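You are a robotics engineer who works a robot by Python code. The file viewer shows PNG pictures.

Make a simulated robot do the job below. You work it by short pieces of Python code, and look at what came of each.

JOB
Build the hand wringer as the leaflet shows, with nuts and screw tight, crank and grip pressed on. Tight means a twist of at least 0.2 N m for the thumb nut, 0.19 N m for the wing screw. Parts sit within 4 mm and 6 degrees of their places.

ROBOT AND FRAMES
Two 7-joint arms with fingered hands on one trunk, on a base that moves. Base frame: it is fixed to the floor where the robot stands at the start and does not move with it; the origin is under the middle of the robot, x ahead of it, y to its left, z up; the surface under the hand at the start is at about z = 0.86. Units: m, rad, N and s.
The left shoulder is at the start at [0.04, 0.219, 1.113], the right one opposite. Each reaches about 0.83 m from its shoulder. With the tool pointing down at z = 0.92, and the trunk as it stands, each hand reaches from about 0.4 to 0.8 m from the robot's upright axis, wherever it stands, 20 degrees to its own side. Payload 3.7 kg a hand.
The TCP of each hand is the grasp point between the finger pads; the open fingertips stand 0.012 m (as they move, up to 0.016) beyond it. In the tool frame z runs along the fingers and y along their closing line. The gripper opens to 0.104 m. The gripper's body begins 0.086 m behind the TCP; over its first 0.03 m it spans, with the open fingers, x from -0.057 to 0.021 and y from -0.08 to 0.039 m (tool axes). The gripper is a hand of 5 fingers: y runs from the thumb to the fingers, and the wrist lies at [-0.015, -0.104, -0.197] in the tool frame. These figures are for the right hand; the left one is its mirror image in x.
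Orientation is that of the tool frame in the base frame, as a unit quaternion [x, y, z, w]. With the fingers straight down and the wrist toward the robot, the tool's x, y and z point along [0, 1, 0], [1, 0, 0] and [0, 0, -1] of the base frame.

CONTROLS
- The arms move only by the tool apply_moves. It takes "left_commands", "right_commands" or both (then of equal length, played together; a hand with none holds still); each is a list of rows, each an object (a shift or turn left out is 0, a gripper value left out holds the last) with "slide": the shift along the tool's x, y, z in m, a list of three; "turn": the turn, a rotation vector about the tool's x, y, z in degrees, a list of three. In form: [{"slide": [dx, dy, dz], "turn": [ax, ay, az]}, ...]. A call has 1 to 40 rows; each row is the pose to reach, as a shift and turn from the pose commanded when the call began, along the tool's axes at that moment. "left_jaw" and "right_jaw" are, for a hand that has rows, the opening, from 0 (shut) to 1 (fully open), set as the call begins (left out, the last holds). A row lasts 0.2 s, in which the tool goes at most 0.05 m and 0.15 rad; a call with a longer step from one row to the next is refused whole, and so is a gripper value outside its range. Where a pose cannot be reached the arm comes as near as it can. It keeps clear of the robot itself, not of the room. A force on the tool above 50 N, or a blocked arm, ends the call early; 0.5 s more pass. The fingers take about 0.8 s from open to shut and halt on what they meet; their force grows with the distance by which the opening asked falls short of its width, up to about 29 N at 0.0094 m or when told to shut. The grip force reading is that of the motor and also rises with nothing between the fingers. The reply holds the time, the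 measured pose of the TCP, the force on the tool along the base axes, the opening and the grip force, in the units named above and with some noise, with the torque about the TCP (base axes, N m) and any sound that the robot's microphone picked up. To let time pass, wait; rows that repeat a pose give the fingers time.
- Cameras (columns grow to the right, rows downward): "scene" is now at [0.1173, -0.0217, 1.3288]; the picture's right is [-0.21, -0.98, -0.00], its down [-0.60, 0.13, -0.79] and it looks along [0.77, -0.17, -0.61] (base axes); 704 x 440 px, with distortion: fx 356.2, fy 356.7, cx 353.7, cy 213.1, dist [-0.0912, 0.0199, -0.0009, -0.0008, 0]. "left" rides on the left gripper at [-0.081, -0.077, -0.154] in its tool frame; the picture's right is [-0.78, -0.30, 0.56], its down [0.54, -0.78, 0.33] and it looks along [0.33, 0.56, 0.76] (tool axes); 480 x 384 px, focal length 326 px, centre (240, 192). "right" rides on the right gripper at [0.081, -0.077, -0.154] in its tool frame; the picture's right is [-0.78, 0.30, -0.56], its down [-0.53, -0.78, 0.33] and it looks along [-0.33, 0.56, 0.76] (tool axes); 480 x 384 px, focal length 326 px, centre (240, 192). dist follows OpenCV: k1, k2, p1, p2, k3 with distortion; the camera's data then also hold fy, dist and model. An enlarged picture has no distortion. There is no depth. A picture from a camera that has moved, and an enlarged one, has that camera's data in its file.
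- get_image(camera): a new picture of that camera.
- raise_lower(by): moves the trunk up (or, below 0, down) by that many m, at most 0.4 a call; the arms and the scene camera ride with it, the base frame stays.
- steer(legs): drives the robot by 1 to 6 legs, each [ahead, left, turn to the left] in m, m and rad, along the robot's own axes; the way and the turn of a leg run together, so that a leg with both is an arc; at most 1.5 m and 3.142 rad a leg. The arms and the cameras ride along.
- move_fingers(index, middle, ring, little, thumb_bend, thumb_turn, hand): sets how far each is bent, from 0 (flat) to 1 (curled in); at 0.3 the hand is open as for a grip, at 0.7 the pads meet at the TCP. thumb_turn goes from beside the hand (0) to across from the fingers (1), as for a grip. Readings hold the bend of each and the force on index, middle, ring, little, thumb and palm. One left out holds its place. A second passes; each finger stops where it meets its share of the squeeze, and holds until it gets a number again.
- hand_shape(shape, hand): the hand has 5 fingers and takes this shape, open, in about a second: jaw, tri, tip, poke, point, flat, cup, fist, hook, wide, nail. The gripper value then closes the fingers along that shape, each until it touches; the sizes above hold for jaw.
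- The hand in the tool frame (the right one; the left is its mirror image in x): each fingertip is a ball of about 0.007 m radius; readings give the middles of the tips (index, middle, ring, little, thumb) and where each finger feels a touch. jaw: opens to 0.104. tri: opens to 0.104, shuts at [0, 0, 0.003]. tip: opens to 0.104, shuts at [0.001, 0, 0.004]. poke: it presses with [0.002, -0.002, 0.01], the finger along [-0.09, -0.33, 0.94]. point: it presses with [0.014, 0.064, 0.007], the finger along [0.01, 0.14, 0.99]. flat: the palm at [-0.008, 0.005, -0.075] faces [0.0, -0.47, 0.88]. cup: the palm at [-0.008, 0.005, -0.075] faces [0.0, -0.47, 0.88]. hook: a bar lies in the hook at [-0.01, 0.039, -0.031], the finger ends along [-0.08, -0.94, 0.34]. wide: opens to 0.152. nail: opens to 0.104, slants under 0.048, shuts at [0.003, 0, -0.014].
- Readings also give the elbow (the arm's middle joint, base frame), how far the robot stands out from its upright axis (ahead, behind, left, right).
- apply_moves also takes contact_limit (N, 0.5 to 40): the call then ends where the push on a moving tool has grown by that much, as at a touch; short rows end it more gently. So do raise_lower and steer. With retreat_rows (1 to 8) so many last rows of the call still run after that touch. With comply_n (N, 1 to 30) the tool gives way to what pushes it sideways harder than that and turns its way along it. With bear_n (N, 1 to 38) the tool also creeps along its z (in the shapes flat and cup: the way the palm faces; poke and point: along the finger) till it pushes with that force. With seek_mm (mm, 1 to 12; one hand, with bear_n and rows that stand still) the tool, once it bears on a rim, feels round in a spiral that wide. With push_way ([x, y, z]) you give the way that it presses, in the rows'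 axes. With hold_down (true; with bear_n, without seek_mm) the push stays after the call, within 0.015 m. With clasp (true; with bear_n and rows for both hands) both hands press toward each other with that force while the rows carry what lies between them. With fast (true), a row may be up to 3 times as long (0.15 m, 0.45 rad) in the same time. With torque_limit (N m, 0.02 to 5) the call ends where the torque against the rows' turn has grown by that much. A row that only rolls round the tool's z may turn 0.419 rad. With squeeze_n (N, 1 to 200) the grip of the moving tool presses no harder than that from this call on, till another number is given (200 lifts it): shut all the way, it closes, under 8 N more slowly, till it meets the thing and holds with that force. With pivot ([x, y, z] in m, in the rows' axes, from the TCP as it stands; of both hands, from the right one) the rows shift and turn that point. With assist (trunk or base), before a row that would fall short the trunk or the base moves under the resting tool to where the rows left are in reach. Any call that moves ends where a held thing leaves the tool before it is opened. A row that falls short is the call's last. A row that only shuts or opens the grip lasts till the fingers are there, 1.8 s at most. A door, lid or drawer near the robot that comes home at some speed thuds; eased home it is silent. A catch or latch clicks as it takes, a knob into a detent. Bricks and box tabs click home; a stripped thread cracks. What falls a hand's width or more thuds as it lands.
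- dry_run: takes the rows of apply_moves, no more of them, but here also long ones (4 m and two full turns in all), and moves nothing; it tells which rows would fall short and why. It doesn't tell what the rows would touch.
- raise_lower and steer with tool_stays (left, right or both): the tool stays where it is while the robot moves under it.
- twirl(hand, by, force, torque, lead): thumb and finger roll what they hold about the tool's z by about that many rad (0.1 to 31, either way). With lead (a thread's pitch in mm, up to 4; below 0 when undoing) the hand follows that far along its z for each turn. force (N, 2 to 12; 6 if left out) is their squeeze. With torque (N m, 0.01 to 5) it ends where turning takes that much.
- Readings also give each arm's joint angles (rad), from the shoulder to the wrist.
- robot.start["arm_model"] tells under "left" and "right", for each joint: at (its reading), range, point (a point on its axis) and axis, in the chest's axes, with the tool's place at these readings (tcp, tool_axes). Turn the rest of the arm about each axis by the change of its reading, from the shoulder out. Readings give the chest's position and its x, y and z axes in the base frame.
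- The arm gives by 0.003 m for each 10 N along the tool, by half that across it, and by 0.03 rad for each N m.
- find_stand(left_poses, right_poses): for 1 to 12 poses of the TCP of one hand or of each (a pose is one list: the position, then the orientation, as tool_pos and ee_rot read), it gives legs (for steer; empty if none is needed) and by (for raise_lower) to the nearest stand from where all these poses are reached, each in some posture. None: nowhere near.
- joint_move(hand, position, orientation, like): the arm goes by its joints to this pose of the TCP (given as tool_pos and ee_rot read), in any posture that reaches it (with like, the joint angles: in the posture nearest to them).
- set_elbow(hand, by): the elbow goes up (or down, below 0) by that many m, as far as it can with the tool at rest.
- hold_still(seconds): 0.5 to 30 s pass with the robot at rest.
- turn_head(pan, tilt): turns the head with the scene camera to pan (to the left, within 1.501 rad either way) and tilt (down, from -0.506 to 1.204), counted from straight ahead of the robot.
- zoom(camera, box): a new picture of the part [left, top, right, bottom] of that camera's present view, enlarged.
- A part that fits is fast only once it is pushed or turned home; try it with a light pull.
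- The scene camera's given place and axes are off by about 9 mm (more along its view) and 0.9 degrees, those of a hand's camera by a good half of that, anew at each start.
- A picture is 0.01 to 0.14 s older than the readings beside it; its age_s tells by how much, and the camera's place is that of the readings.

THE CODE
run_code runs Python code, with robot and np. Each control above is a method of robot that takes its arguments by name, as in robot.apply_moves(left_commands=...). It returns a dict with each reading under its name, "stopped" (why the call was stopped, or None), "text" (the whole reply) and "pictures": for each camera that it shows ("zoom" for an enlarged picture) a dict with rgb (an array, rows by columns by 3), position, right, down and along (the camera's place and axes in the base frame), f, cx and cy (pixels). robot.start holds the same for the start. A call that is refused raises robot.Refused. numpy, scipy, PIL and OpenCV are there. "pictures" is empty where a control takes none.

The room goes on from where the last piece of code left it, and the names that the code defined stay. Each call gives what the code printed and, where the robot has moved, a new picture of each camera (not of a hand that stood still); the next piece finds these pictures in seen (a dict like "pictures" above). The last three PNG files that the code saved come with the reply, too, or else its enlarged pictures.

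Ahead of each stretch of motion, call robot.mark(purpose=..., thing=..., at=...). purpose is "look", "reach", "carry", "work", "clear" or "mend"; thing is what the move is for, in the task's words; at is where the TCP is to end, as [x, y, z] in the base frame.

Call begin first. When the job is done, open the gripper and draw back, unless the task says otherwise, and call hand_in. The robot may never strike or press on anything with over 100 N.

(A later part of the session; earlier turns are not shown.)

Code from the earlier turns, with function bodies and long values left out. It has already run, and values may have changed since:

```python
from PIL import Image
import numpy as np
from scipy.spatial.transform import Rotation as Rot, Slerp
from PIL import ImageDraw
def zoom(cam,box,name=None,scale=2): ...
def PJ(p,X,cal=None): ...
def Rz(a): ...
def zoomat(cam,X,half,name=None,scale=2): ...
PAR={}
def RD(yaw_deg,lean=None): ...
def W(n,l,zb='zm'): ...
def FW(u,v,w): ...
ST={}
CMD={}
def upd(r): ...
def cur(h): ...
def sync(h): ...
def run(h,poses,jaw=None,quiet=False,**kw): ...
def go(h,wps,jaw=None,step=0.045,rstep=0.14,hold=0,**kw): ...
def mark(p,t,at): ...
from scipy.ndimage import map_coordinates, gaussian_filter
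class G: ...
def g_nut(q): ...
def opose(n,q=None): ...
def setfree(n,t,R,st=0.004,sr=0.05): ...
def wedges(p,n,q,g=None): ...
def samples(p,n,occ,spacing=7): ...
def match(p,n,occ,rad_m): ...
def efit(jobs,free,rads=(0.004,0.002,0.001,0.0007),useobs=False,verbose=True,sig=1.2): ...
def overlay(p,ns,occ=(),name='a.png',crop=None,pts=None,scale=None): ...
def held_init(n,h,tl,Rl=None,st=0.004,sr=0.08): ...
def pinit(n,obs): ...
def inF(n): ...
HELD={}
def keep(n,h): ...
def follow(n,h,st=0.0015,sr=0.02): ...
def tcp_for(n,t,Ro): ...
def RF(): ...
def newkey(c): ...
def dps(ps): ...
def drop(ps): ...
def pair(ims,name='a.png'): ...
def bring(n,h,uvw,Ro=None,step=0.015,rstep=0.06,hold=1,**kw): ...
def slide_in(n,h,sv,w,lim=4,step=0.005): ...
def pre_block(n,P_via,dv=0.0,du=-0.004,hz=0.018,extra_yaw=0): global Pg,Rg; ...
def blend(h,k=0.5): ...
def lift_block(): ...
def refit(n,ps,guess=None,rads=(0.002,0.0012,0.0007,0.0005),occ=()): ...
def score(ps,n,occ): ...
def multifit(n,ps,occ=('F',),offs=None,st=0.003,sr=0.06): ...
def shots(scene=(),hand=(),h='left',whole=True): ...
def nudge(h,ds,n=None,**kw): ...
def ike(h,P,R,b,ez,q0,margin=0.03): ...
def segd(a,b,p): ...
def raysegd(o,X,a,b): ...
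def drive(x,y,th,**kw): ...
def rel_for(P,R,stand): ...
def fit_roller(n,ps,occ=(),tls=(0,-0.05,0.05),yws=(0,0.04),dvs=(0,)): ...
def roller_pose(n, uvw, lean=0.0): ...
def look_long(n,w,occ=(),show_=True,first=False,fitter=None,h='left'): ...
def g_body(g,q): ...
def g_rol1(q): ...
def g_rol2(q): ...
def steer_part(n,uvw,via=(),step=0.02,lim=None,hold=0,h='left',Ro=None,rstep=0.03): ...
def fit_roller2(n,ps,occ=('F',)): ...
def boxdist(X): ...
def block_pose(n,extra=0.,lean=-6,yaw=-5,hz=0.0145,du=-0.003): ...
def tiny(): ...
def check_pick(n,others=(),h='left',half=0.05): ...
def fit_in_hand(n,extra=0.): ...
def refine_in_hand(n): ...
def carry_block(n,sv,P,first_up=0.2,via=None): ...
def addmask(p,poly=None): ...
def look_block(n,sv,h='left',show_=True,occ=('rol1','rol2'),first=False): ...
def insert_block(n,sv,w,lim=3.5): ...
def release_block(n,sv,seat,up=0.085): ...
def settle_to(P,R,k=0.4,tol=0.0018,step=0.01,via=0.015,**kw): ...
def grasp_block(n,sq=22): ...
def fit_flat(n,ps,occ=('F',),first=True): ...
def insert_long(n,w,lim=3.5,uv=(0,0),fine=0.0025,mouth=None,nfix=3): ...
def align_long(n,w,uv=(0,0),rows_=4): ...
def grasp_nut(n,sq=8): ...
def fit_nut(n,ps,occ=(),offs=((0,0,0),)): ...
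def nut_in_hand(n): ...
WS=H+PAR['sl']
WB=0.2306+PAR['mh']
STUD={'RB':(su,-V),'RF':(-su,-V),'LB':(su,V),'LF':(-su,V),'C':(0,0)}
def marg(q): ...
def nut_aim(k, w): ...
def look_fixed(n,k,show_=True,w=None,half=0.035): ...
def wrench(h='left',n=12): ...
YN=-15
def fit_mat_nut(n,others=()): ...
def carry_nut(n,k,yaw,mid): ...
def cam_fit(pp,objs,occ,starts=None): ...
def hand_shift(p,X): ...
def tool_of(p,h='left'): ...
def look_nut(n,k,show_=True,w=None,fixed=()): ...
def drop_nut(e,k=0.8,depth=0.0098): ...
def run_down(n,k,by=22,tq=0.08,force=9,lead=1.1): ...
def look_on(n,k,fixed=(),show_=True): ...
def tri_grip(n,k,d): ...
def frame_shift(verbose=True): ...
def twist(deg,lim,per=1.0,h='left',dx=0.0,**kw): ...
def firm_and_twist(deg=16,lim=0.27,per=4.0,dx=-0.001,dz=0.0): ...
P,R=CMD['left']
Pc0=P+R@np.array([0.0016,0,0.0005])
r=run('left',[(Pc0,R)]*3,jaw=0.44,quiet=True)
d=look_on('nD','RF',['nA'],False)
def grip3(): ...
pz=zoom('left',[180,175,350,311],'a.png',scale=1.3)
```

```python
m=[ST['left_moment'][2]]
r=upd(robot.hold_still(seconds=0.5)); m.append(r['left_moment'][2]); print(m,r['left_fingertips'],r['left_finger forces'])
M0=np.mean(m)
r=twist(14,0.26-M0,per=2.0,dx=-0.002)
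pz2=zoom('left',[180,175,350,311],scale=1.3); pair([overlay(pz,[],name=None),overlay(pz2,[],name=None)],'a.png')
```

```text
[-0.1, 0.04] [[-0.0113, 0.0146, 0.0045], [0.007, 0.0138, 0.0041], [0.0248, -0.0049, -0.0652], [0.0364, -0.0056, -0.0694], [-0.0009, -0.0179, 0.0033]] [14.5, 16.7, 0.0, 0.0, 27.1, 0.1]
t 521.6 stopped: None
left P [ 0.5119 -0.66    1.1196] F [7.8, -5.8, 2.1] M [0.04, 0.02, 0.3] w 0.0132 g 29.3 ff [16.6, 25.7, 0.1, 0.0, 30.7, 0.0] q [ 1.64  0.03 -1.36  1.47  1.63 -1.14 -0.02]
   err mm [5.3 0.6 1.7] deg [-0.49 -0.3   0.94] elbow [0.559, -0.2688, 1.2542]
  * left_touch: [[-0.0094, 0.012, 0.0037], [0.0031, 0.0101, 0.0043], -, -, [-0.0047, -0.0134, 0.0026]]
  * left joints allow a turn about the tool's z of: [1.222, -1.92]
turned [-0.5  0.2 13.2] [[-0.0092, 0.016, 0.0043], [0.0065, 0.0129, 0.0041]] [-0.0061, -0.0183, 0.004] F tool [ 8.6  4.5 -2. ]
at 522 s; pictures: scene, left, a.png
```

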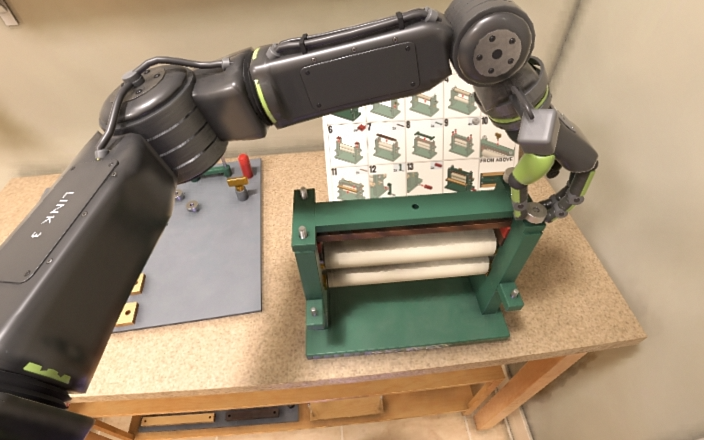

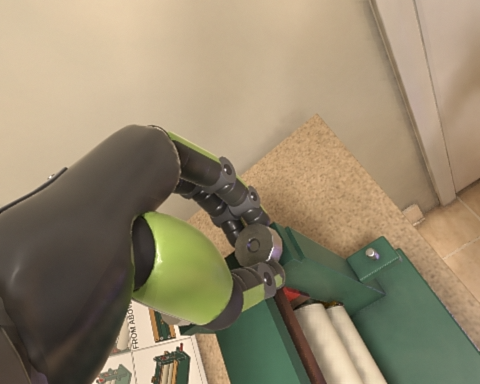

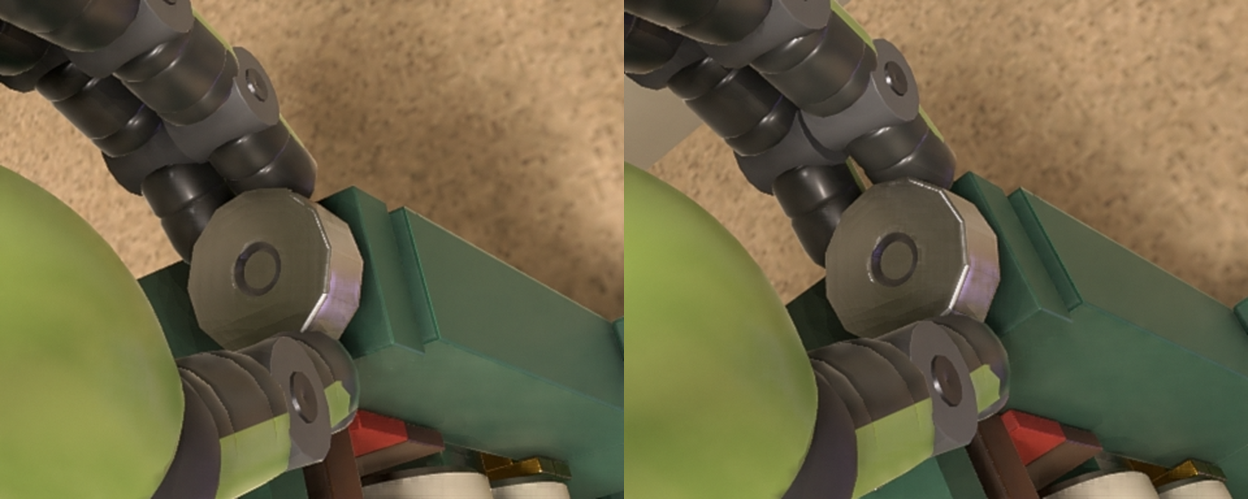

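```python
r=upd(robot.hold_still(seconds=0.5)); print(r['left_moment'],r['left_contact_force'],r['left_finger forces'])
setfree('nD',FW(*STUD['RF'],WB),np.eye(3))
P0,R0_=CMD['left']
mark('clear','thumb nut',P0+[0.02,0.05,0.06])
r=run('left',[CMD['left']],jaw=0.42,quiet=True)
r=go('left',[(P0+[0,0,0.028],RD(-92)),(P0+[0.02,0.06,0.06],RD(-75))],step=0.025,quiet=True)
n='nC'; Pg=W(n,[0,0,0.0135]); Rg=RD(YN)
mark('reach','thumb nut',Pg)
r=upd(robot.hand_shape(shape='tip',hand='left'))
wp=[(np.array([0.66,-0.34,1.185]),RD(-42)),(np.array([0.77,-0.2,1.10]),RD(-25)),(Pg+[-0.005,0.0,0.10],Rg),(Pg+[0,0,0.04],Rg)]
r=go('left',wp,jaw=0.38,step=0.042,hold=1)
fit_mat_nut('nC',['nB'])
```

```text
[-0.02, -0.01, 0.27] [8.0, -5.6, 1.8] [15.2, 28.0, 0.1, 0.0, 30.0, 0.0]
t 531.9 stopped: None
left P [ 0.8436 -0.122   0.9208] F [0.6, 0.7, -0.6] M [0.0, -0.05, 0.0] w 0.0360 g 0.1 ff [0.0, 0.0, 0.1, 0.0, 0.0, 0.0] q [ 1.32  1.05 -1.55  1.28  1.31 -0.74  0.32]
   err mm [-0.2 -0.7 -0.8] deg [-0.21  0.27  0.05] elbow [0.4846, 0.0304, 1.1829]
  * left joints allow a turn about the tool's z of: [1.047, -1.92]
s195/nC 72:93% l196/nC 34:53% 
nC shift mm [-0.1 -0. ]
at 532 s; pictures: scene, left, a.png
```

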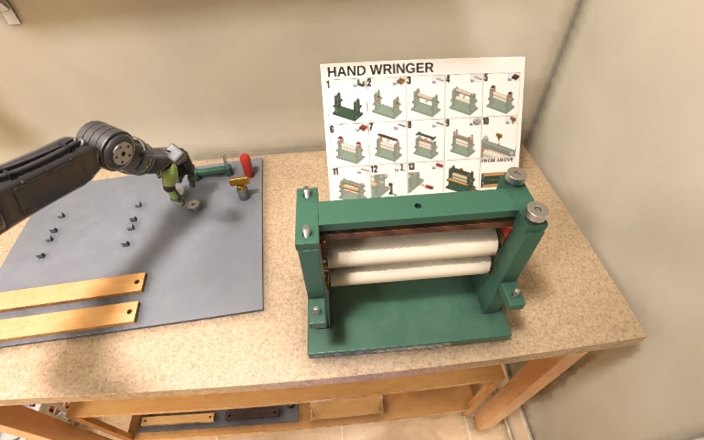

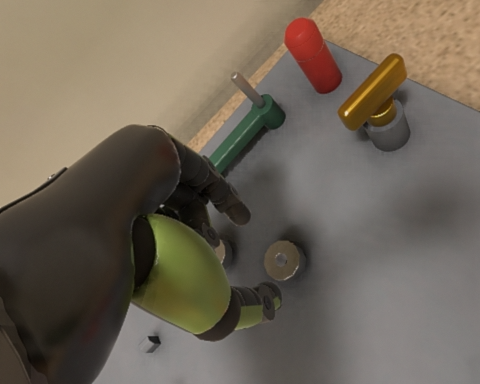

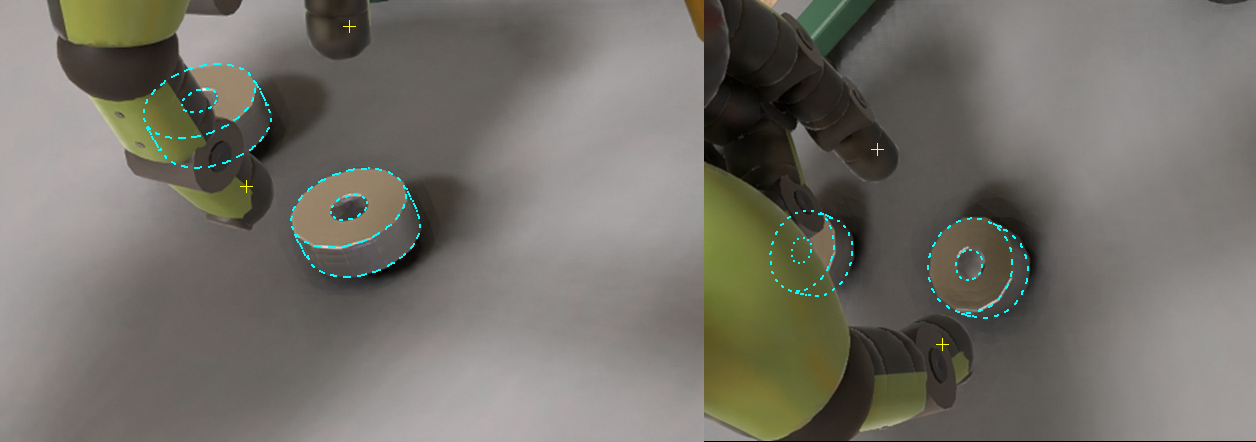

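```python
Pg=W(n,[0,0,0.0135]); grasp_nut(n,8); nut_in_hand(n)
```

```text
err [ 0.5  2.8 -0.1] [0.0, 0.1, 0.0, 0.0, 0.0, 0.0] [0.1, 0.0, 0.2]
t 534.7 stopped: None
left P [ 0.8441 -0.1185  0.8816] F [-1.2, -0.5, -0.1] M [0.02, 0.01, 0.01] w 0.0205 g 7.8 ff [8.5, 0.0, 0.0, 0.0, 8.5, 0.0] q [ 1.25  1.02 -1.55  1.23  1.29 -0.64  0.33]
   err mm [ 0.4  2.8 -0. ] deg [-0.18 -0.14  0.05] elbow [0.4878, 0.0266, 1.165]
  * left_mean force: [0.18, 0.05, 0.2]
  * left_touch: [[0.0005, 0.012, 0.0042], -, -, -, [0.0, -0.0141, 0.0025]]
  * right_mean force: [0.14, 0.0, -0.36]
  * left joints allow a turn about the tool's z of: [0.873, -1.92]
[[-0.0003, 0.0174, 0.0046], [0.0092, -0.0041, -0.0532], [0.0251, -0.007, -0.0605], [0.0352, -0.0079, -0.0661], [0.0003, -0.0199, 0.0037]]
[-0.0028  0.0003  0.0135]
None [8.2, 0.1, 0.0, 0.1, 8.3, 0.1] 0.0202
score 0.48 in hand [-0.0004 -0.0016  0.014 ] tilt [ 1.3 -0.7 -0. ]
at 536 s; pictures: scene, left, a.png
```

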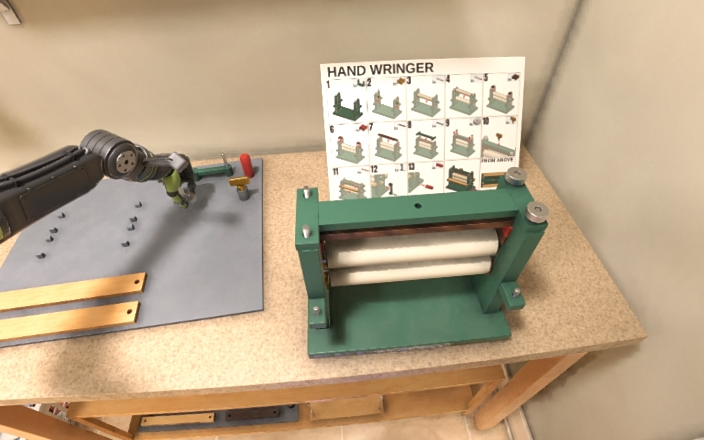

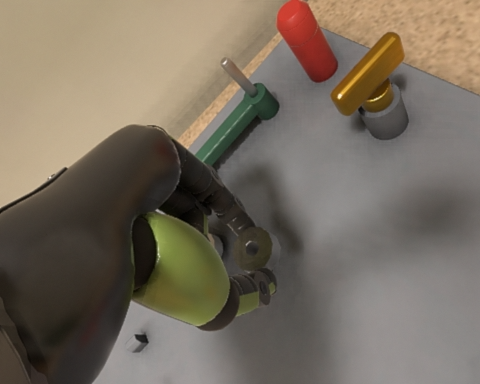

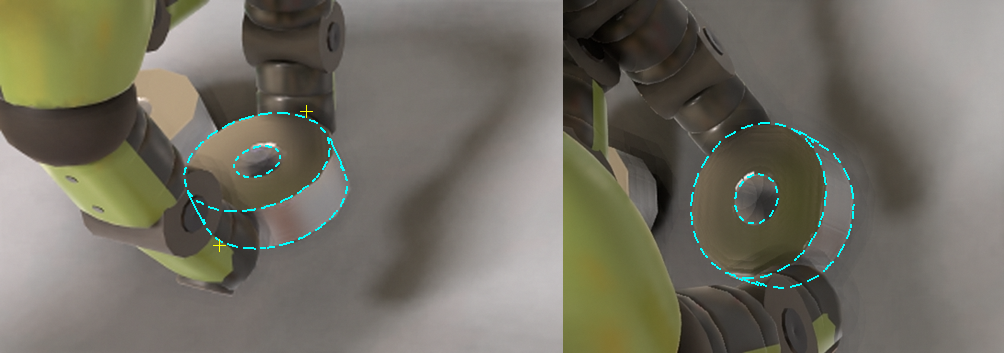

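```python
def carry_nut(n,k,yaw,mid,fixed=()):
    Rn=RD(yaw); P0,R0_=cur('left'); sync('left')
    Pt=FW(*STUD[k],WS+0.006)-Rn@HELD[n][0]
    mark('carry','thumb nut',FW(*STUD[k],WS+0.005))
    wp=[(P0+[-0.005,0.0,0.06],None)]+[(np.array(p),RD(y)) for p,y in mid]+[(Pt+[0,0,0.014],Rn)]
    r=go('left',wp,step=0.04,quiet=True)
    if r['stopped']: print(r['stopped']); return
    r=go('left',[(Pt,Rn)],step=0.005,hold=2,contact_limit=3)
    return look_nut(n,k,fixed=fixed)
e=carry_nut('nC','LB',-40,[((0.73,-0.23,1.12),-28),((0.63,-0.345,1.175),-38)],['nA','nD'])
```

```text
t 540.6 stopped: None
left P [ 0.5944 -0.3845  1.1398] F [0.3, 0.3, -0.9] M [0.01, 0.03, -0.01] w 0.0202 g 8.1 ff [8.2, 0.1, 0.1, 0.0, 8.1, 0.1] q [ 1.78  0.83 -1.39  2.17  1.37 -1.38  0.93]
   err mm [-0.8 -0.  -0.6] deg [ 0.36  0.04 -0.2 ] elbow [0.5244, -0.0215, 1.274]
  * left_mean force: [-0.18, -0.37, -0.58]
  * left_touch: [[-0.0001, 0.0127, 0.0039], -, -, -, [0.0006, -0.0131, 0.0029]]
  * right_mean force: [0.05, 0.31, -0.29]
  * left joints allow a turn about the tool's z of: [3.491, -2.793]
scores nut 0.60 hand 0.82 scene 0.85 in hand [-1.6 -0.7 14. ] fit-picture [-0.4 -0.7  0.2] picture-cmd [-0.2  0.2  0.3] scene shift [0.1 0.1 0.1]
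offset to stud top mm [-0.6 -1.9  6.5] tilt [-1.  -1.6]
at 541 s; pictures: scene, left, a.png
```

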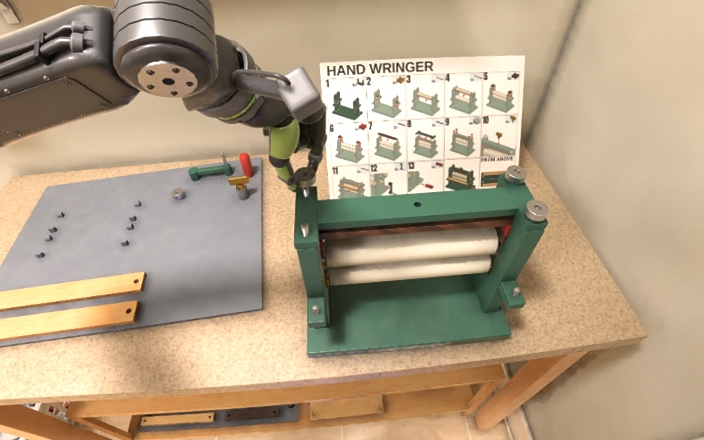

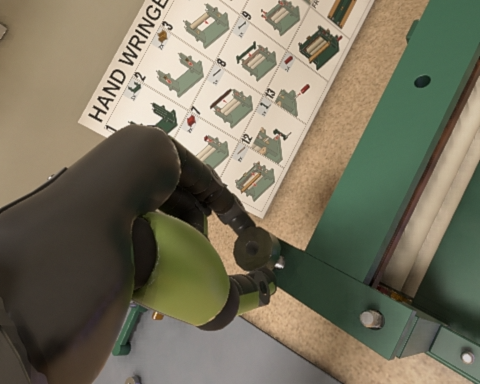

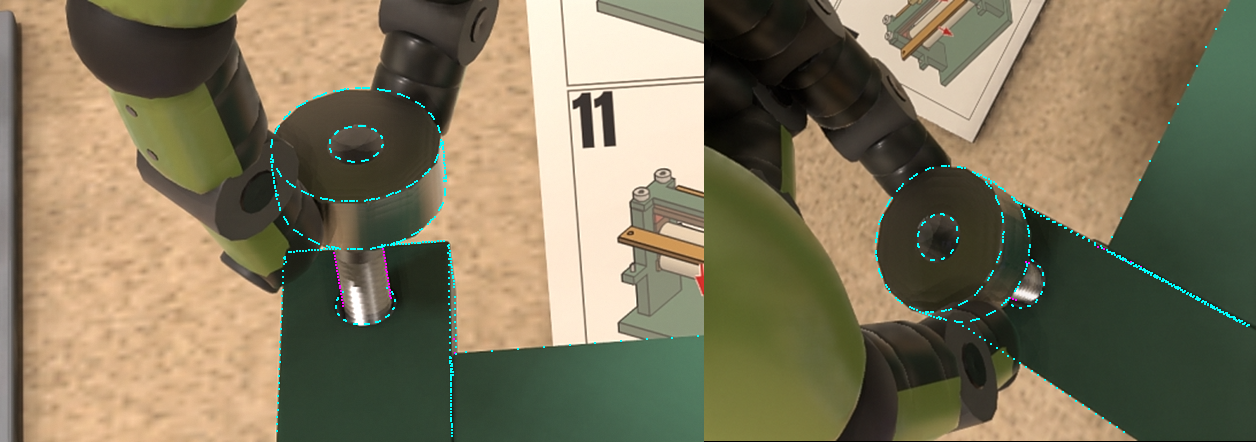

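```python
r=drop_nut(e,k=0.85,depth=0.009)
e=look_nut('nC','LB',fixed=['nA','nD'])
```

```text
t 543.1 stopped: None
left P [ 0.5959 -0.3839  1.1244] F [-0.5, 1.5, -0.9] M [-0.03, -0.02, -0.02] w 0.0178 g 7.5 ff [7.7, 0.0, 0.0, 0.0, 8.3, 0.0] q [ 1.75  0.84 -1.4   2.19  1.33 -1.36  0.95]
   err mm [ 0.1 -1.  -0.5] deg [ 0.36  0.04 -0.2 ] elbow [0.5269, -0.0182, 1.2675]
  * left_touch: [[0.0006, 0.0124, 0.0049], -, -, -, [0.0009, -0.0149, 0.0034]]
  * left joints allow a turn about the tool's z of: [3.665, -2.618]
moved [  1.5   0.7 -15.4]
scores nut 0.59 hand 0.88 scene 0.82 in hand [-1.1 -0.7 14. ] fit-picture [0.4 0.3 0.1] picture-cmd [-1.7 -1.   0.7] scene shift [0.  0.1 0.1]
offset to stud top mm [-0.5 -0.1 -8.7] tilt [-0.9 -1.5]
at 543 s; pictures: scene, left, a.png
```

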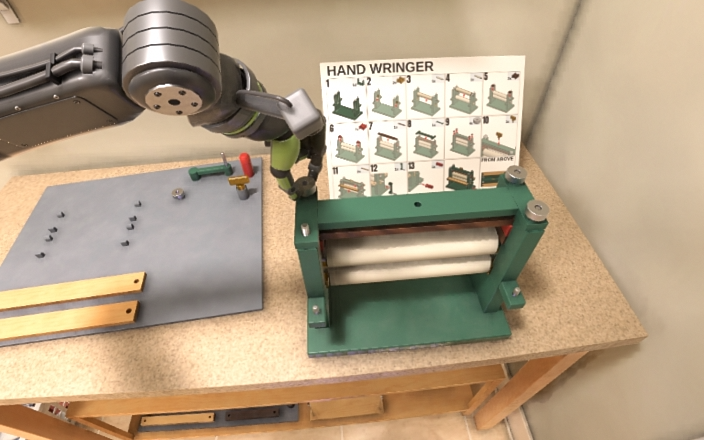

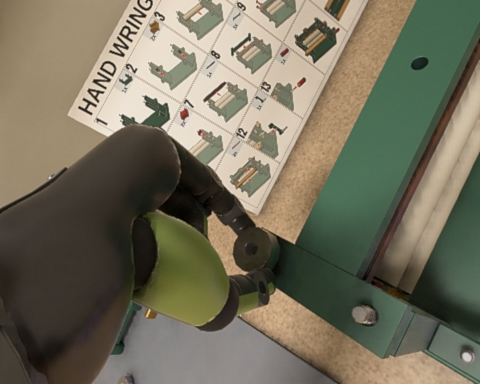

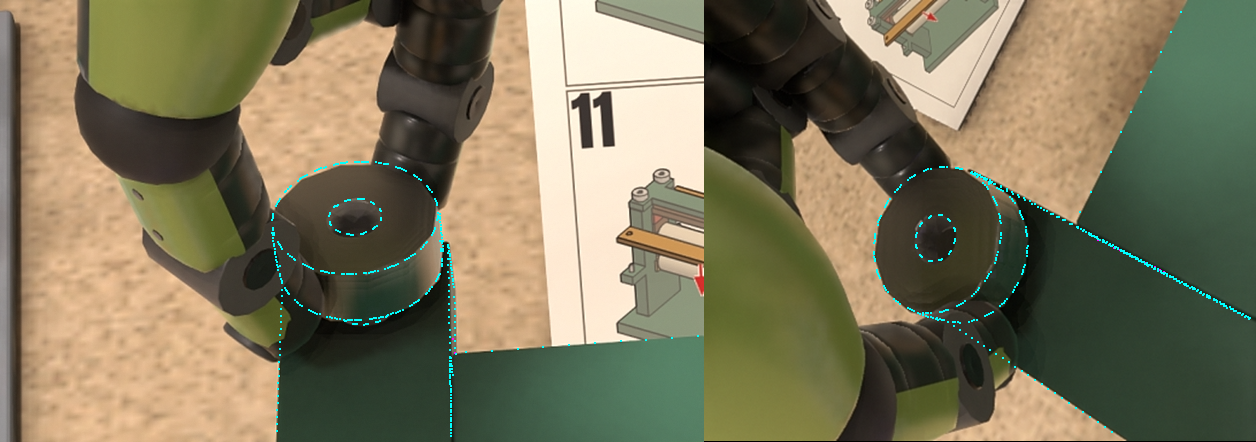

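```python
r=run_down('nC','LB',by=20,tq=0.085,force=10)
d=look_on('nC','LB',['nA','nD'])
```

```text
seat [-0.6  0.2 -1.1] [1.1, 1.8, 2.7] TCP over beam 0.0166
t 591.8 stopped: the twist at the wrist rose to the torque asked for
left P [ 0.5954 -0.3829  1.1198] F [-0.3, 0.2, 0.1] M [0.01, -0.02, 0.02] w 0.0222 g 0.0 ff [0.1, 0.0, 0.1, 0.1, 0.1, 0.0] q [ 1.74  0.84 -1.4   2.2   1.32 -1.36  0.95]
   err mm [ 0.1  0.8 -3.5] deg [0.06 0.15 0.  ] elbow [0.5243, -0.0179, 1.2629]
  * fingers rolled: 15.621
  * strokes: 24
moved [ 0.   0.8 -3.5]
scores 0.81 0.86 0.81 gap under nut mm -0.0 TCP-stud [ 1.1  0.3 13.6] readings [ 1.6  1.  13.1]
at 592 s; pictures: scene, left, a.png
```

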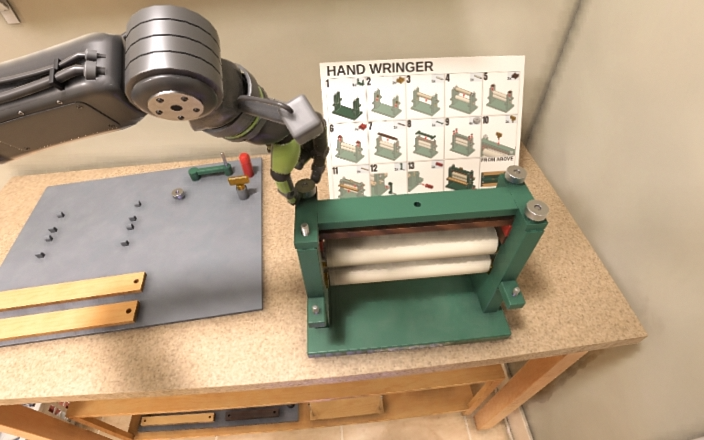

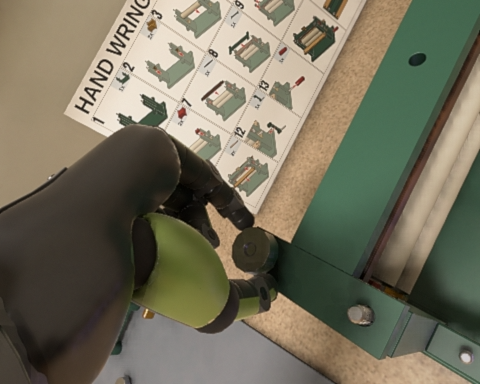

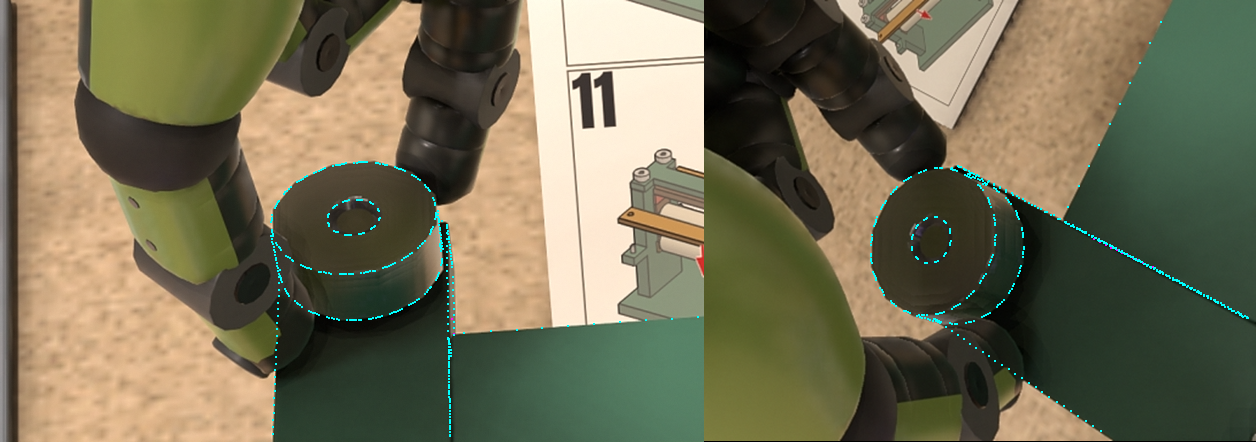

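```python
def to_tri(n,k,d,fixed):
    r=upd(robot.hand_shape(shape='tri',hand='left'))
    R=CMD['left'][1]
    tgt=-RF().T@R@np.array([-0.0004,0.0006,0])+[0,0,0.0138]
    c=0.8*(tgt-d)
    r=nudge('left',[c*0.5,c,c,c],jaw=0.42,quiet=True)
    for it in range(3):
        d=look_on(n,k,fixed); t=-cur('left')[1].T@RF()@d; print('nut in tool',np.round(t*1000,1))
        if abs(t[0]+0.0003)<0.0009 and abs(t[1]-0.0006)<0.0016: return True
        if it==2: return False
        c=0.7*(tgt-d); r=nudge('left',[c,c],quiet=True)
ok=to_tri('nC','LB',d,['nA','nD'])
if ok: ok=grip3()
print(ok)
pz=zoom('left',[180,175,350,311],scale=1.3)
if ok:
    r=twist(18,0.26,per=2.0,dx=-0.0008)
    pz2=zoom('left',[180,175,350,311],scale=1.3); pair([overlay(pz,[],name=None),overlay(pz2,[],name=None)],'a.png')
```

```text
scores 0.86 0.86 0.82 gap under nut mm -0.0 TCP-stud [-0.7  1.3 12.4] readings [ 0.   1.3 12. ]
nut in tool [-0.7  1.4 12.4]
[3.6, 1.9, 0.0, 0.1, 3.0, 0.0] [[-0.009, 0.0179, 0.0054], [0.0088, 0.0156, 0.0048], [0.0006, -0.0195, 0.0031]] [-0.3  1.7 -0.8] [-0.05, -0.04, 0.0]
[11.2, 9.7, 0.0, 0.0, 19.3, 0.0] [[-0.0095, 0.0162, 0.0052], [0.0088, 0.0155, 0.0037], [0.0007, -0.0183, 0.0021]] [0.9 1.7 0.3] [-0.03, -0.01, 0.09]
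True
t 600.1 stopped: None
left P [ 0.5979 -0.3819  1.1176] F [6.9, 2.2, 0.3] M [-0.03, -0.03, 0.12] w 0.0141 g 28.9 ff [18.3, 17.3, 0.1, 0.0, 27.2, 0.0] q [ 1.68  0.9  -1.36  2.14  1.47 -1.22  0.54]
   err mm [ 4.1  1.3 -2.4] deg [-0.25 -0.01  0.72] elbow [0.5183, -0.0022, 1.2505]
  * left_touch: [[-0.0075, 0.0132, 0.0049], [0.0055, 0.0099, 0.0032], -, -, [-0.001, -0.0133, 0.0027]]
  * left joints allow a turn about the tool's z of: [3.316, -2.967]
turned [ 0.  -0.1 17.3] [[-0.0084, 0.0173, 0.0052], [0.0071, 0.0116, 0.0035]] [-0.0015, -0.0161, 0.0023] F tool [ 7.   1.9 -0.3]
at 600 s; pictures: scene, left, a.png
```

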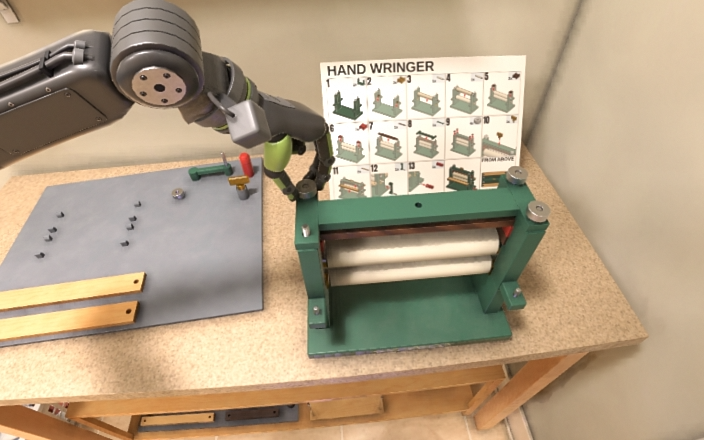

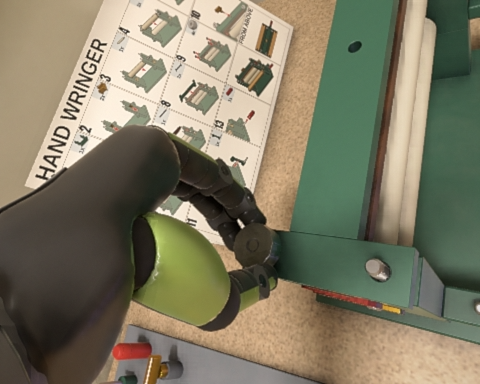

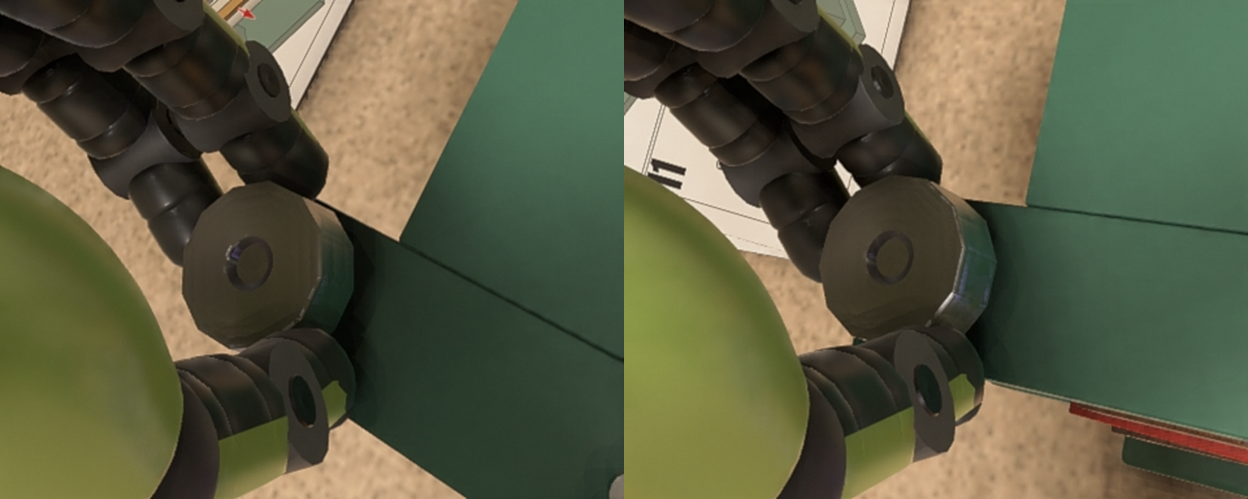

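```python
def nut_phase(p,k,z=None):
    """angle (mod 30 deg, base frame) of the 12-sided nut's top outline, from one hand picture"""
    z=FW(0,0,WB)[2]+PAR['hn']-0.0003
    p=dict(p); p['scale']=1; p.pop('dp',None)
    im=gaussian_filter(np.sqrt(np.asarray(p['rgb'],float)/255.)*255,(0.8,0.8,0))
    gx=np.gradient(im,axis=1); gy=np.gradient(im,axis=0)
    c0=FW(*STUD[k],0); best=(-1,)
    f=(np.arange(7)+1)/8
    def sc(cx,cy,ph,Rr):
        a=np.radians(ph+30*np.arange(13)); Vx=np.stack([cx+Rr*np.cos(a),cy+Rr*np.sin(a),np.full(13,z)],1); uv=PJ(p,Vx)
        T=uv[1:]-uv[:-1]; N=np.stack([-T[:,1],T[:,0]],1)/np.linalg.norm(T,axis=1)[:,None]
        Q=uv[:-1,None]+T[:,None]*f[None,:,None]-0.5
        g=np.stack([map_coordinates(gx[...,c],[Q[...,1],Q[...,0]],order=1)*N[:,0,None]+map_coordinates(gy[...,c],[Q[...,1],Q[...,0]],order=1)*N[:,1,None] for c in range(3)],-1)
        return np.sqrt(np.minimum(np.linalg.norm(g,axis=2),8)).mean()
    from scipy.optimize import minimize
    res=[]
    for dx in np.arange(-3,3.1,0.5):
        for dy in np.arange(-3,3.1,0.5):
            res.append((max(sc(c0[0]+dx/1000,c0[1]+dy/1000,ph,0.0136) for ph in(0,15)),dx,dy))
    res.sort(reverse=True); out=[]
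    for s_,dx,dy in res[:3]:
        for ph in (0,10,20):
            m=minimize(lambda x:-sc(c0[0]+x[0]/1000,c0[1]+x[1]/1000,x[2]*10,x[3]/1000),[dx,dy,ph/10,13.6],method='Nelder-Mead',options=dict(initial_simplex=np.array([dx,dy,ph/10,13.6])+np.vstack([np.zeros(4),np.diag([.2,.2,.4,.15])]),xatol=0.02,fatol=1e-3))
            out.append((-m.fun,m.x))
    s_,x=max(out,key=lambda o:o[0]); a=np.radians(x[2]*10+30*np.arange(12))
    pts=np.stack([c0[0]+x[0]/1000+x[3]/1000*np.cos(a),c0[1]+x[1]/1000+x[3]/1000*np.sin(a),np.full(12,z)],1)
    print('phase %.1f R %.1f centre %.1f %.1f score %.2f'%((x[2]*10)%30,x[3],x[0],x[1],s_))
    return overlay(p,[],name=None,pts=pts,scale=1.3)
pair([nut_phase(pz,'LB'),nut_phase(pz2,'LB')],'a.png')
```

```text
phase 8.7 R 13.5 centre -0.3 0.4 score 2.74
phase 13.2 R 13.4 centre 0.9 0.4 score 2.68
at 600 s; pictures: a.png
```

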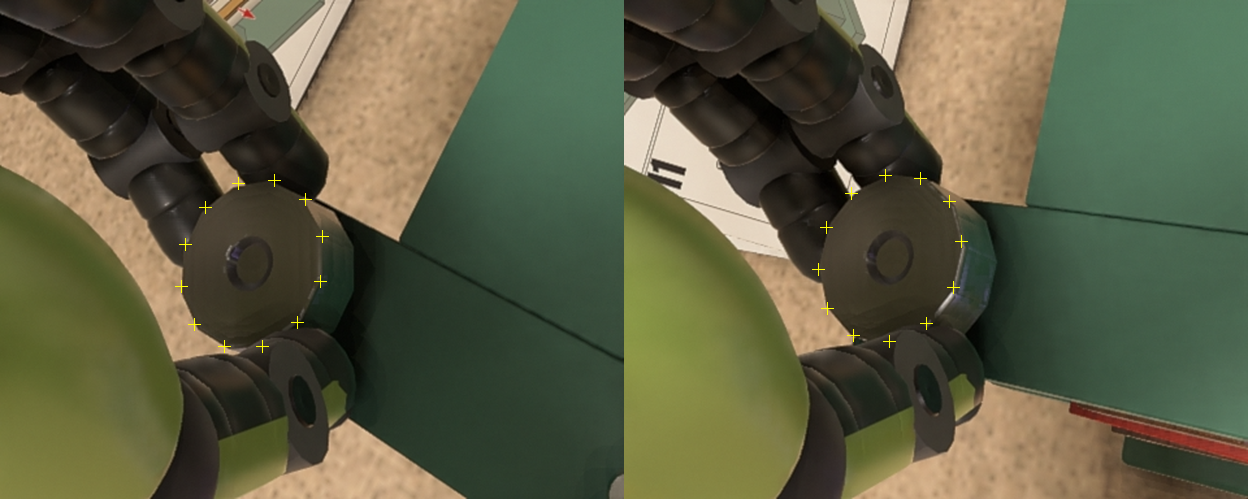

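```python
P,R=CMD['left']
Pc0=P+R@np.array([0.0003,0,-0.001])
r=run('left',[(Pc0,R)]*3,jaw=0.43,quiet=True); print(r['left_moment'],r['left_fingertips'])
def centre_tri(n,k,fixed):
    R=CMD['left'][1]; tgt=-RF().T@R@np.array([-0.0003,0.0004,0])+[0,0,0.0138]
    for it in range(3):
        d=look_on(n,k,fixed); t=-cur('left')[1].T@RF()@d; print('nut in tool',np.round(t*1000,1))
        if abs(t[0]+0.0003)<0.0009 and abs(t[1]-0.0004)<0.0016: return True
        if it==2: return False
        c=0.7*(tgt-d); r=nudge('left',[c,c],quiet=True)
ok=centre_tri('nC','LB',['nA','nD'])
def yaw_now(): R=cur('left')[1]; return np.degrees(np.arctan2(R[1,1],R[0,1]))
pz=zoom('left',[180,175,350,311],scale=1.3); im=nut_phase(pz,'LB'); print(ok,yaw_now()); im.save('a.png')
```

```text
[-0.02, -0.02, 0.0] [[-0.0093, 0.0307, 0.0034], [0.0076, 0.0329, 0.003], [0.0254, -0.0069, -0.0586], [0.0376, -0.0077, -0.0652], [-0.0001, -0.0306, 0.0021]]
scores 0.83 0.86 0.84 gap under nut mm -0.3 TCP-stud [-1.6 -0.3 13.6] readings [-0.3  0.  13.2]
nut in tool [ 1.5  0.7 13.6]
scores 0.82 0.84 0.84 gap under nut mm -0.2 TCP-stud [ 0.2  0.8 13.8] readings [ 1.3  1.1 12.6]
nut in tool [-0.7  0.5 13.8]
phase 2.1 R 13.6 centre 0.2 0.7 score 2.80
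True -57.95168352750018
at 602 s; pictures: scene, left, a.png
```

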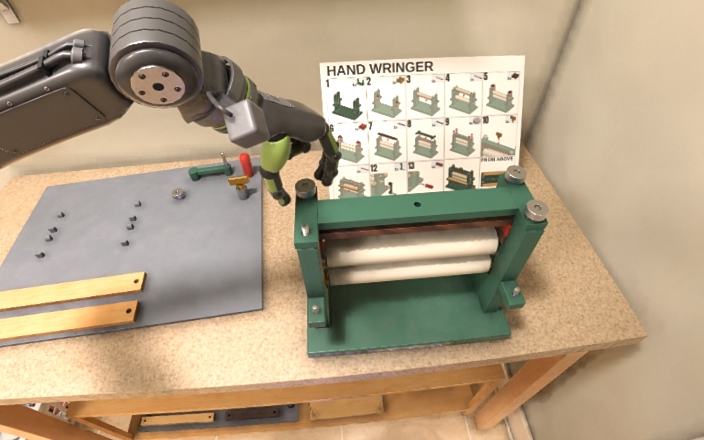

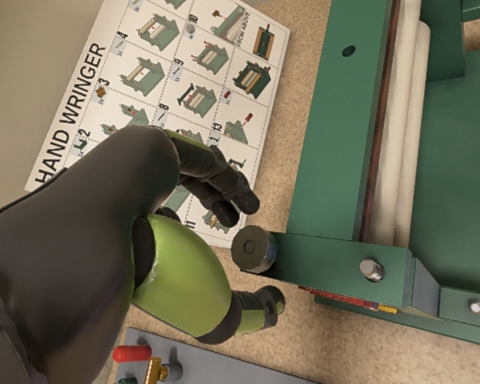

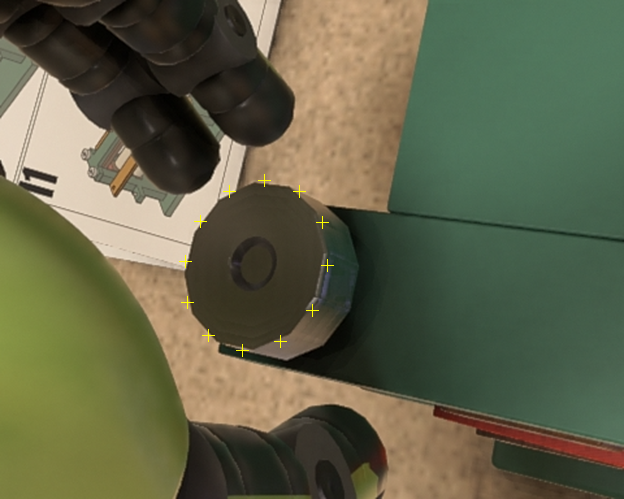

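```python
def enh(p,s=1.5,g=0.5):
    a=(np.asarray(p['rgb'],float)/255.)**g; a=(a-a.min())/(np.percentile(a,97)-a.min()); im=Image.fromarray((np.clip(a,0,1)*255).astype('uint8')); return im.resize((int(im.width*s),int(im.height*s)),Image.LANCZOS)
a=zoom('left',[214,214,294,278]); b=zoomat('scene',FW(*STUD['LB'],WS),0.02)
pair([enh(a,1.3),enh(b,1.13)],'a.png')
pair([enh(pz2,1.3),enh(pz,1.3)],'b.png')
```

```text
at 602 s; pictures: a.png, b.png
```

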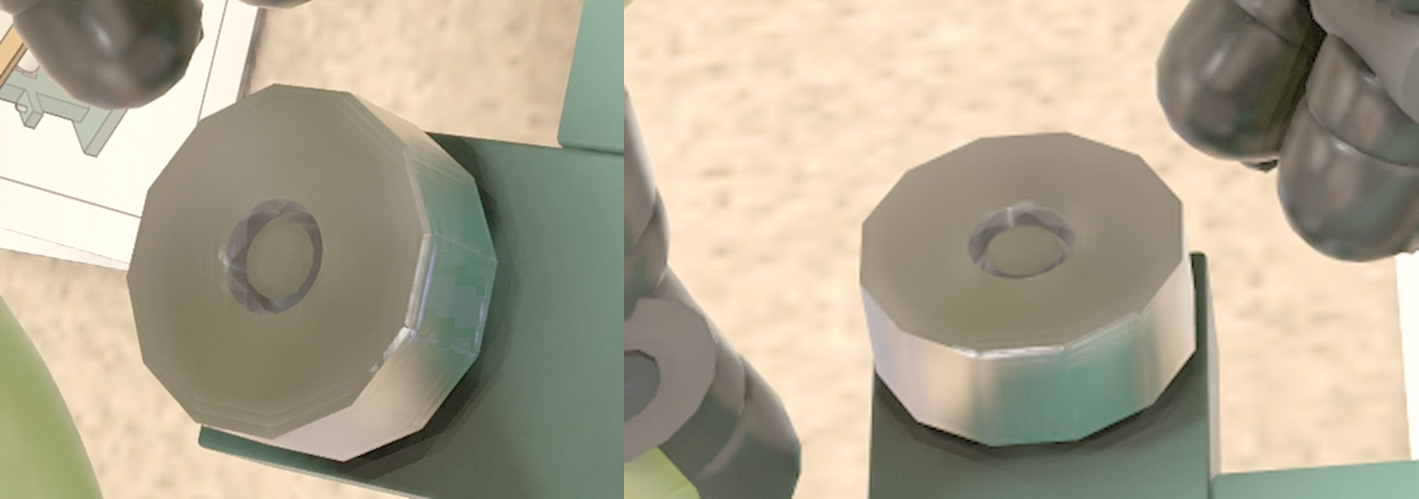

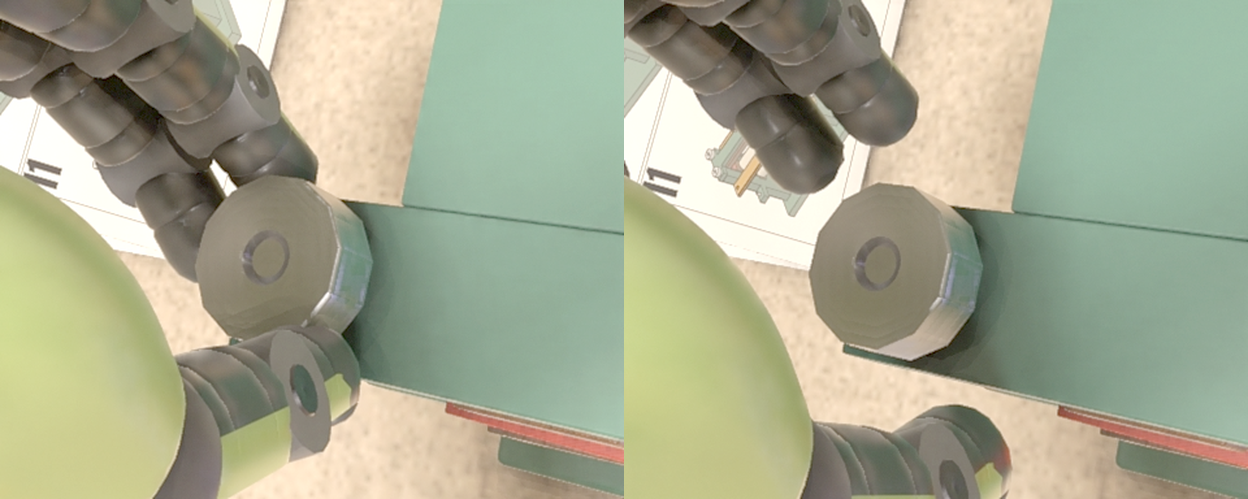

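```python
def nut_phase(k,p=None,name=None):
    z=FW(0,0,WB)[2]+PAR['hn']-0.0002
    p=p or zoom('left',[214,214,294,278]); p=dict(p); p['scale']=1; p.pop('dp',None)
    im=gaussian_filter(np.sqrt(np.asarray(p['rgb'],float)/255.)*255,(1.2,1.2,0)); c0=FW(*STUD[k],0)[:2]
    th=np.radians(np.arange(0,360,1.5)); U=np.stack([np.cos(th),np.sin(th)],1)
    def grad(c,rr):
        X=np.concatenate([c+U[:,None]*rr[None,:,None],np.full((len(th),len(rr),1),z)],2); uv=PJ(p,X.reshape(-1,3))-0.5
        pr_=np.stack([map_coordinates(im[...,ch],[uv[:,1],uv[:,0]],order=1,mode='nearest') for ch in range(3)],-1).reshape(len(th),len(rr),3)
        return np.linalg.norm(pr_[:,2:]-pr_[:,:-2],axis=2)
    rr=np.arange(0.009,0.0176,0.0001); best=(-1,)
    G_=np.sqrt(np.minimum(grad(c0,rr),12)); r_=rr[1:-1]
    def sc(dx,dy,ph,Rr):
        rel=(th[None]-np.radians(ph+15+30*np.arange(12))[:,None]); nn=np.radians(ph+15+30*np.arange(12))
        h=Rr*np.cos(np.pi/12)+dx*np.cos(nn)+dy*np.sin(nn); cs=np.cos(rel)
        rad=np.where(cs>0.3,h[:,None]/np.maximum(cs,0.3),1).min(0)
        return map_coordinates(G_,[np.arange(len(th)),(rad-r_[0])/0.0001],order=1).mean()
    res=[(sc(dx,dy,ph,0.0136),dx,dy,ph) for dx in np.arange(-0.0025,0.00251,0.00025) for dy in np.arange(-0.0025,0.00251,0.00025) for ph in range(0,30,6)]
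    res.sort(reverse=True); from scipy.optimize import minimize; out=[]
    for s_,dx,dy,ph in res[:8]:
        x0=np.array([dx*1000,dy*1000,ph/10,13.6]); m=minimize(lambda x:-sc(x[0]/1000,x[1]/1000,x[2]*10,x[3]/1000),x0,method='Nelder-Mead',options=dict(initial_simplex=x0+np.vstack([np.zeros(4),np.diag([.15,.15,.3,.15])]),xatol=0.01,fatol=1e-4)); out.append((-m.fun,m.x))
    s_,x=max(out,key=lambda o:o[0]); a=np.radians(x[2]*10+30*np.arange(12)); ph=(x[2]*10)%30
    pts=np.stack([c0[0]+x[0]/1000+x[3]/1000*np.cos(a),c0[1]+x[1]/1000+x[3]/1000*np.sin(a),np.full(12,z)],1)
    print('phase %.1f rel to hand %.1f R %.1f centre %.1f %.1f score %.2f'%(ph,(ph-yaw_now())%30,x[3],x[0],x[1],s_))
    I=enh(p,1.2); d=ImageDraw.Draw(I)
    for u in PJ(p,pts)*1.2: d.ellipse([u[0]-3,u[1]-3,u[0]+3,u[1]+3],outline=(255,0,0))
    if name: I.save(name)
    return ph,I
ph,I=nut_phase('LB',a); ph2,I2=nut_phase('LB',b); ph3,I3=nut_phase('LB',pz2); pair([I,I2],'a.png')
```

```text
phase 11.7 rel to hand 9.6 R 13.6 centre 0.2 0.8 score 3.40
phase 11.8 rel to hand 9.8 R 13.5 centre 0.7 -0.0 score 3.42
phase 7.7 rel to hand 5.7 R 13.7 centre 0.3 0.6 score 2.98
at 602 s; pictures: a.png
```

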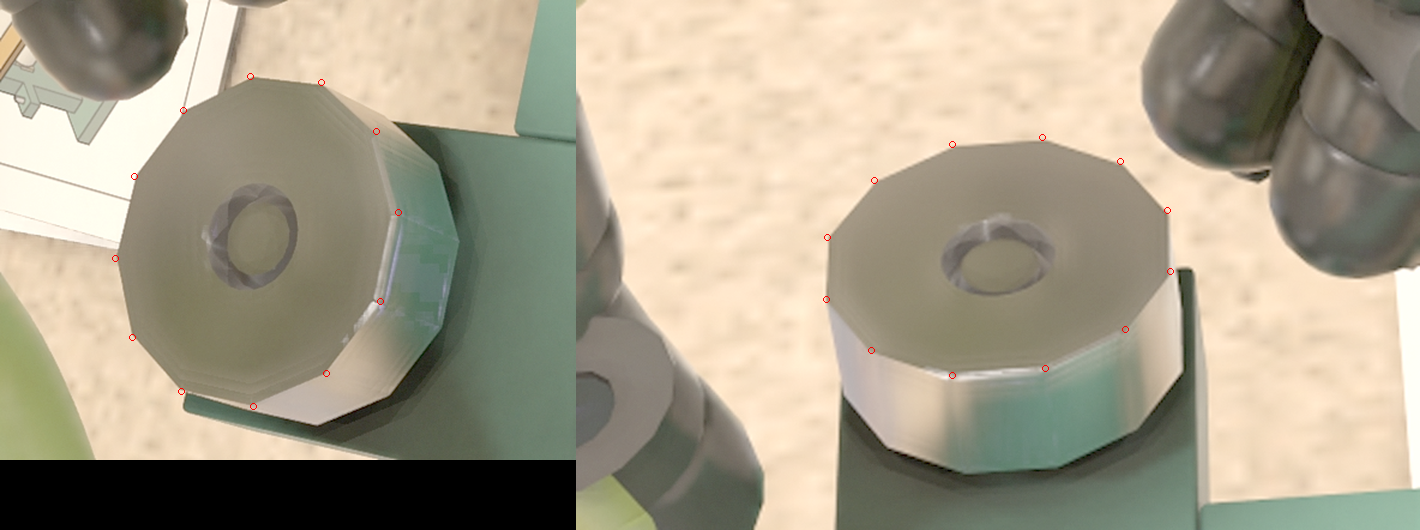

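```python
def grip3():
    r=run('left',[CMD['left']]*2,jaw=0.0,squeeze_n=12,quiet=True); ff=r['left_finger forces']; ft=np.array(r['left_fingertips']); print(ff,ft[[0,1,4]].tolist(),np.round(cur('left')[1].T@r['left_contact_force'],1),r['left_moment'])
    if min(ff[0],ff[1])<1.5 or abs(ft[0,1]-ft[1,1])>0.004: print('uneven'); return False
    r=run('left',[CMD['left']]*2,jaw=0.0,squeeze_n=200,quiet=True); ff=r['left_finger forces']; ft=np.array(r['left_fingertips']); print(ff,ft[[0,1,4]].tolist(),np.round(cur('left')[1].T@r['left_contact_force'],1),r['left_moment'])
    return not(min(ff[0],ff[1])<6 or np.linalg.norm(r['left_contact_force'])>6)
def phases(k):
    ph,I=nut_phase(k); ph2,I2=nut_phase(k,zoomat('scene',FW(*STUD[k],WS),0.02)); pair([I,I2],'a.png'); return ph,ph2
if grip3():
    r=twist(14,0.27,per=2.0,dx=-0.002)
phases('LB')
```

```text
[5.7, 5.2, 0.0, 0.1, 9.7, 0.0] [[-0.0099, 0.017, 0.0047], [0.0089, 0.0166, 0.0038], [-0.0003, -0.0183, 0.0031]] [-0.   1.9 -0.3] [-0.01, 0.0, 0.0]
[15.2, 13.9, 0.1, 0.0, 27.0, 0.1] [[-0.0097, 0.016, 0.0034], [0.0089, 0.0159, 0.0041], [0.0009, -0.016, 0.0027]] [-1.1  0.8 -0.3] [0.0, -0.02, -0.04]
t 606.2 stopped: None
left P [ 0.5948 -0.3831  1.1197] F [3.1, 2.5, 0.1] M [0.02, 0.01, 0.12] w 0.0153 g 28.7 ff [14.7, 15.9, 0.1, 0.1, 28.6, 0.1] q [ 1.65  0.91 -1.34  2.06  1.63 -1.18  0.2 ]
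   err mm [ 1.3  0.5 -1.4] deg [-0.32 -0.27  0.5 ] elbow [0.5152, -0.0048, 1.2463]
  * left_touch: [[-0.0071, 0.0131, 0.0045], [0.0076, 0.0099, 0.0026], -, -, [-0.002, -0.0117, 0.0032]]
  * left joints allow a turn about the tool's z of: [3.142, -3.316]
turned [ 0.   0.2 13.7] [[-0.0097, 0.016, 0.0034], [0.01, 0.0134, 0.003]] [-0.0031, -0.0169, 0.0027] F tool [ 3.7 -1.4 -0.1]
phase 11.9 rel to hand 23.6 R 13.5 centre -0.6 -0.0 score 3.03
phase 13.6 rel to hand 25.3 R 13.5 centre 0.2 -0.3 score 3.04
at 606 s; pictures: scene, left, a.png
```

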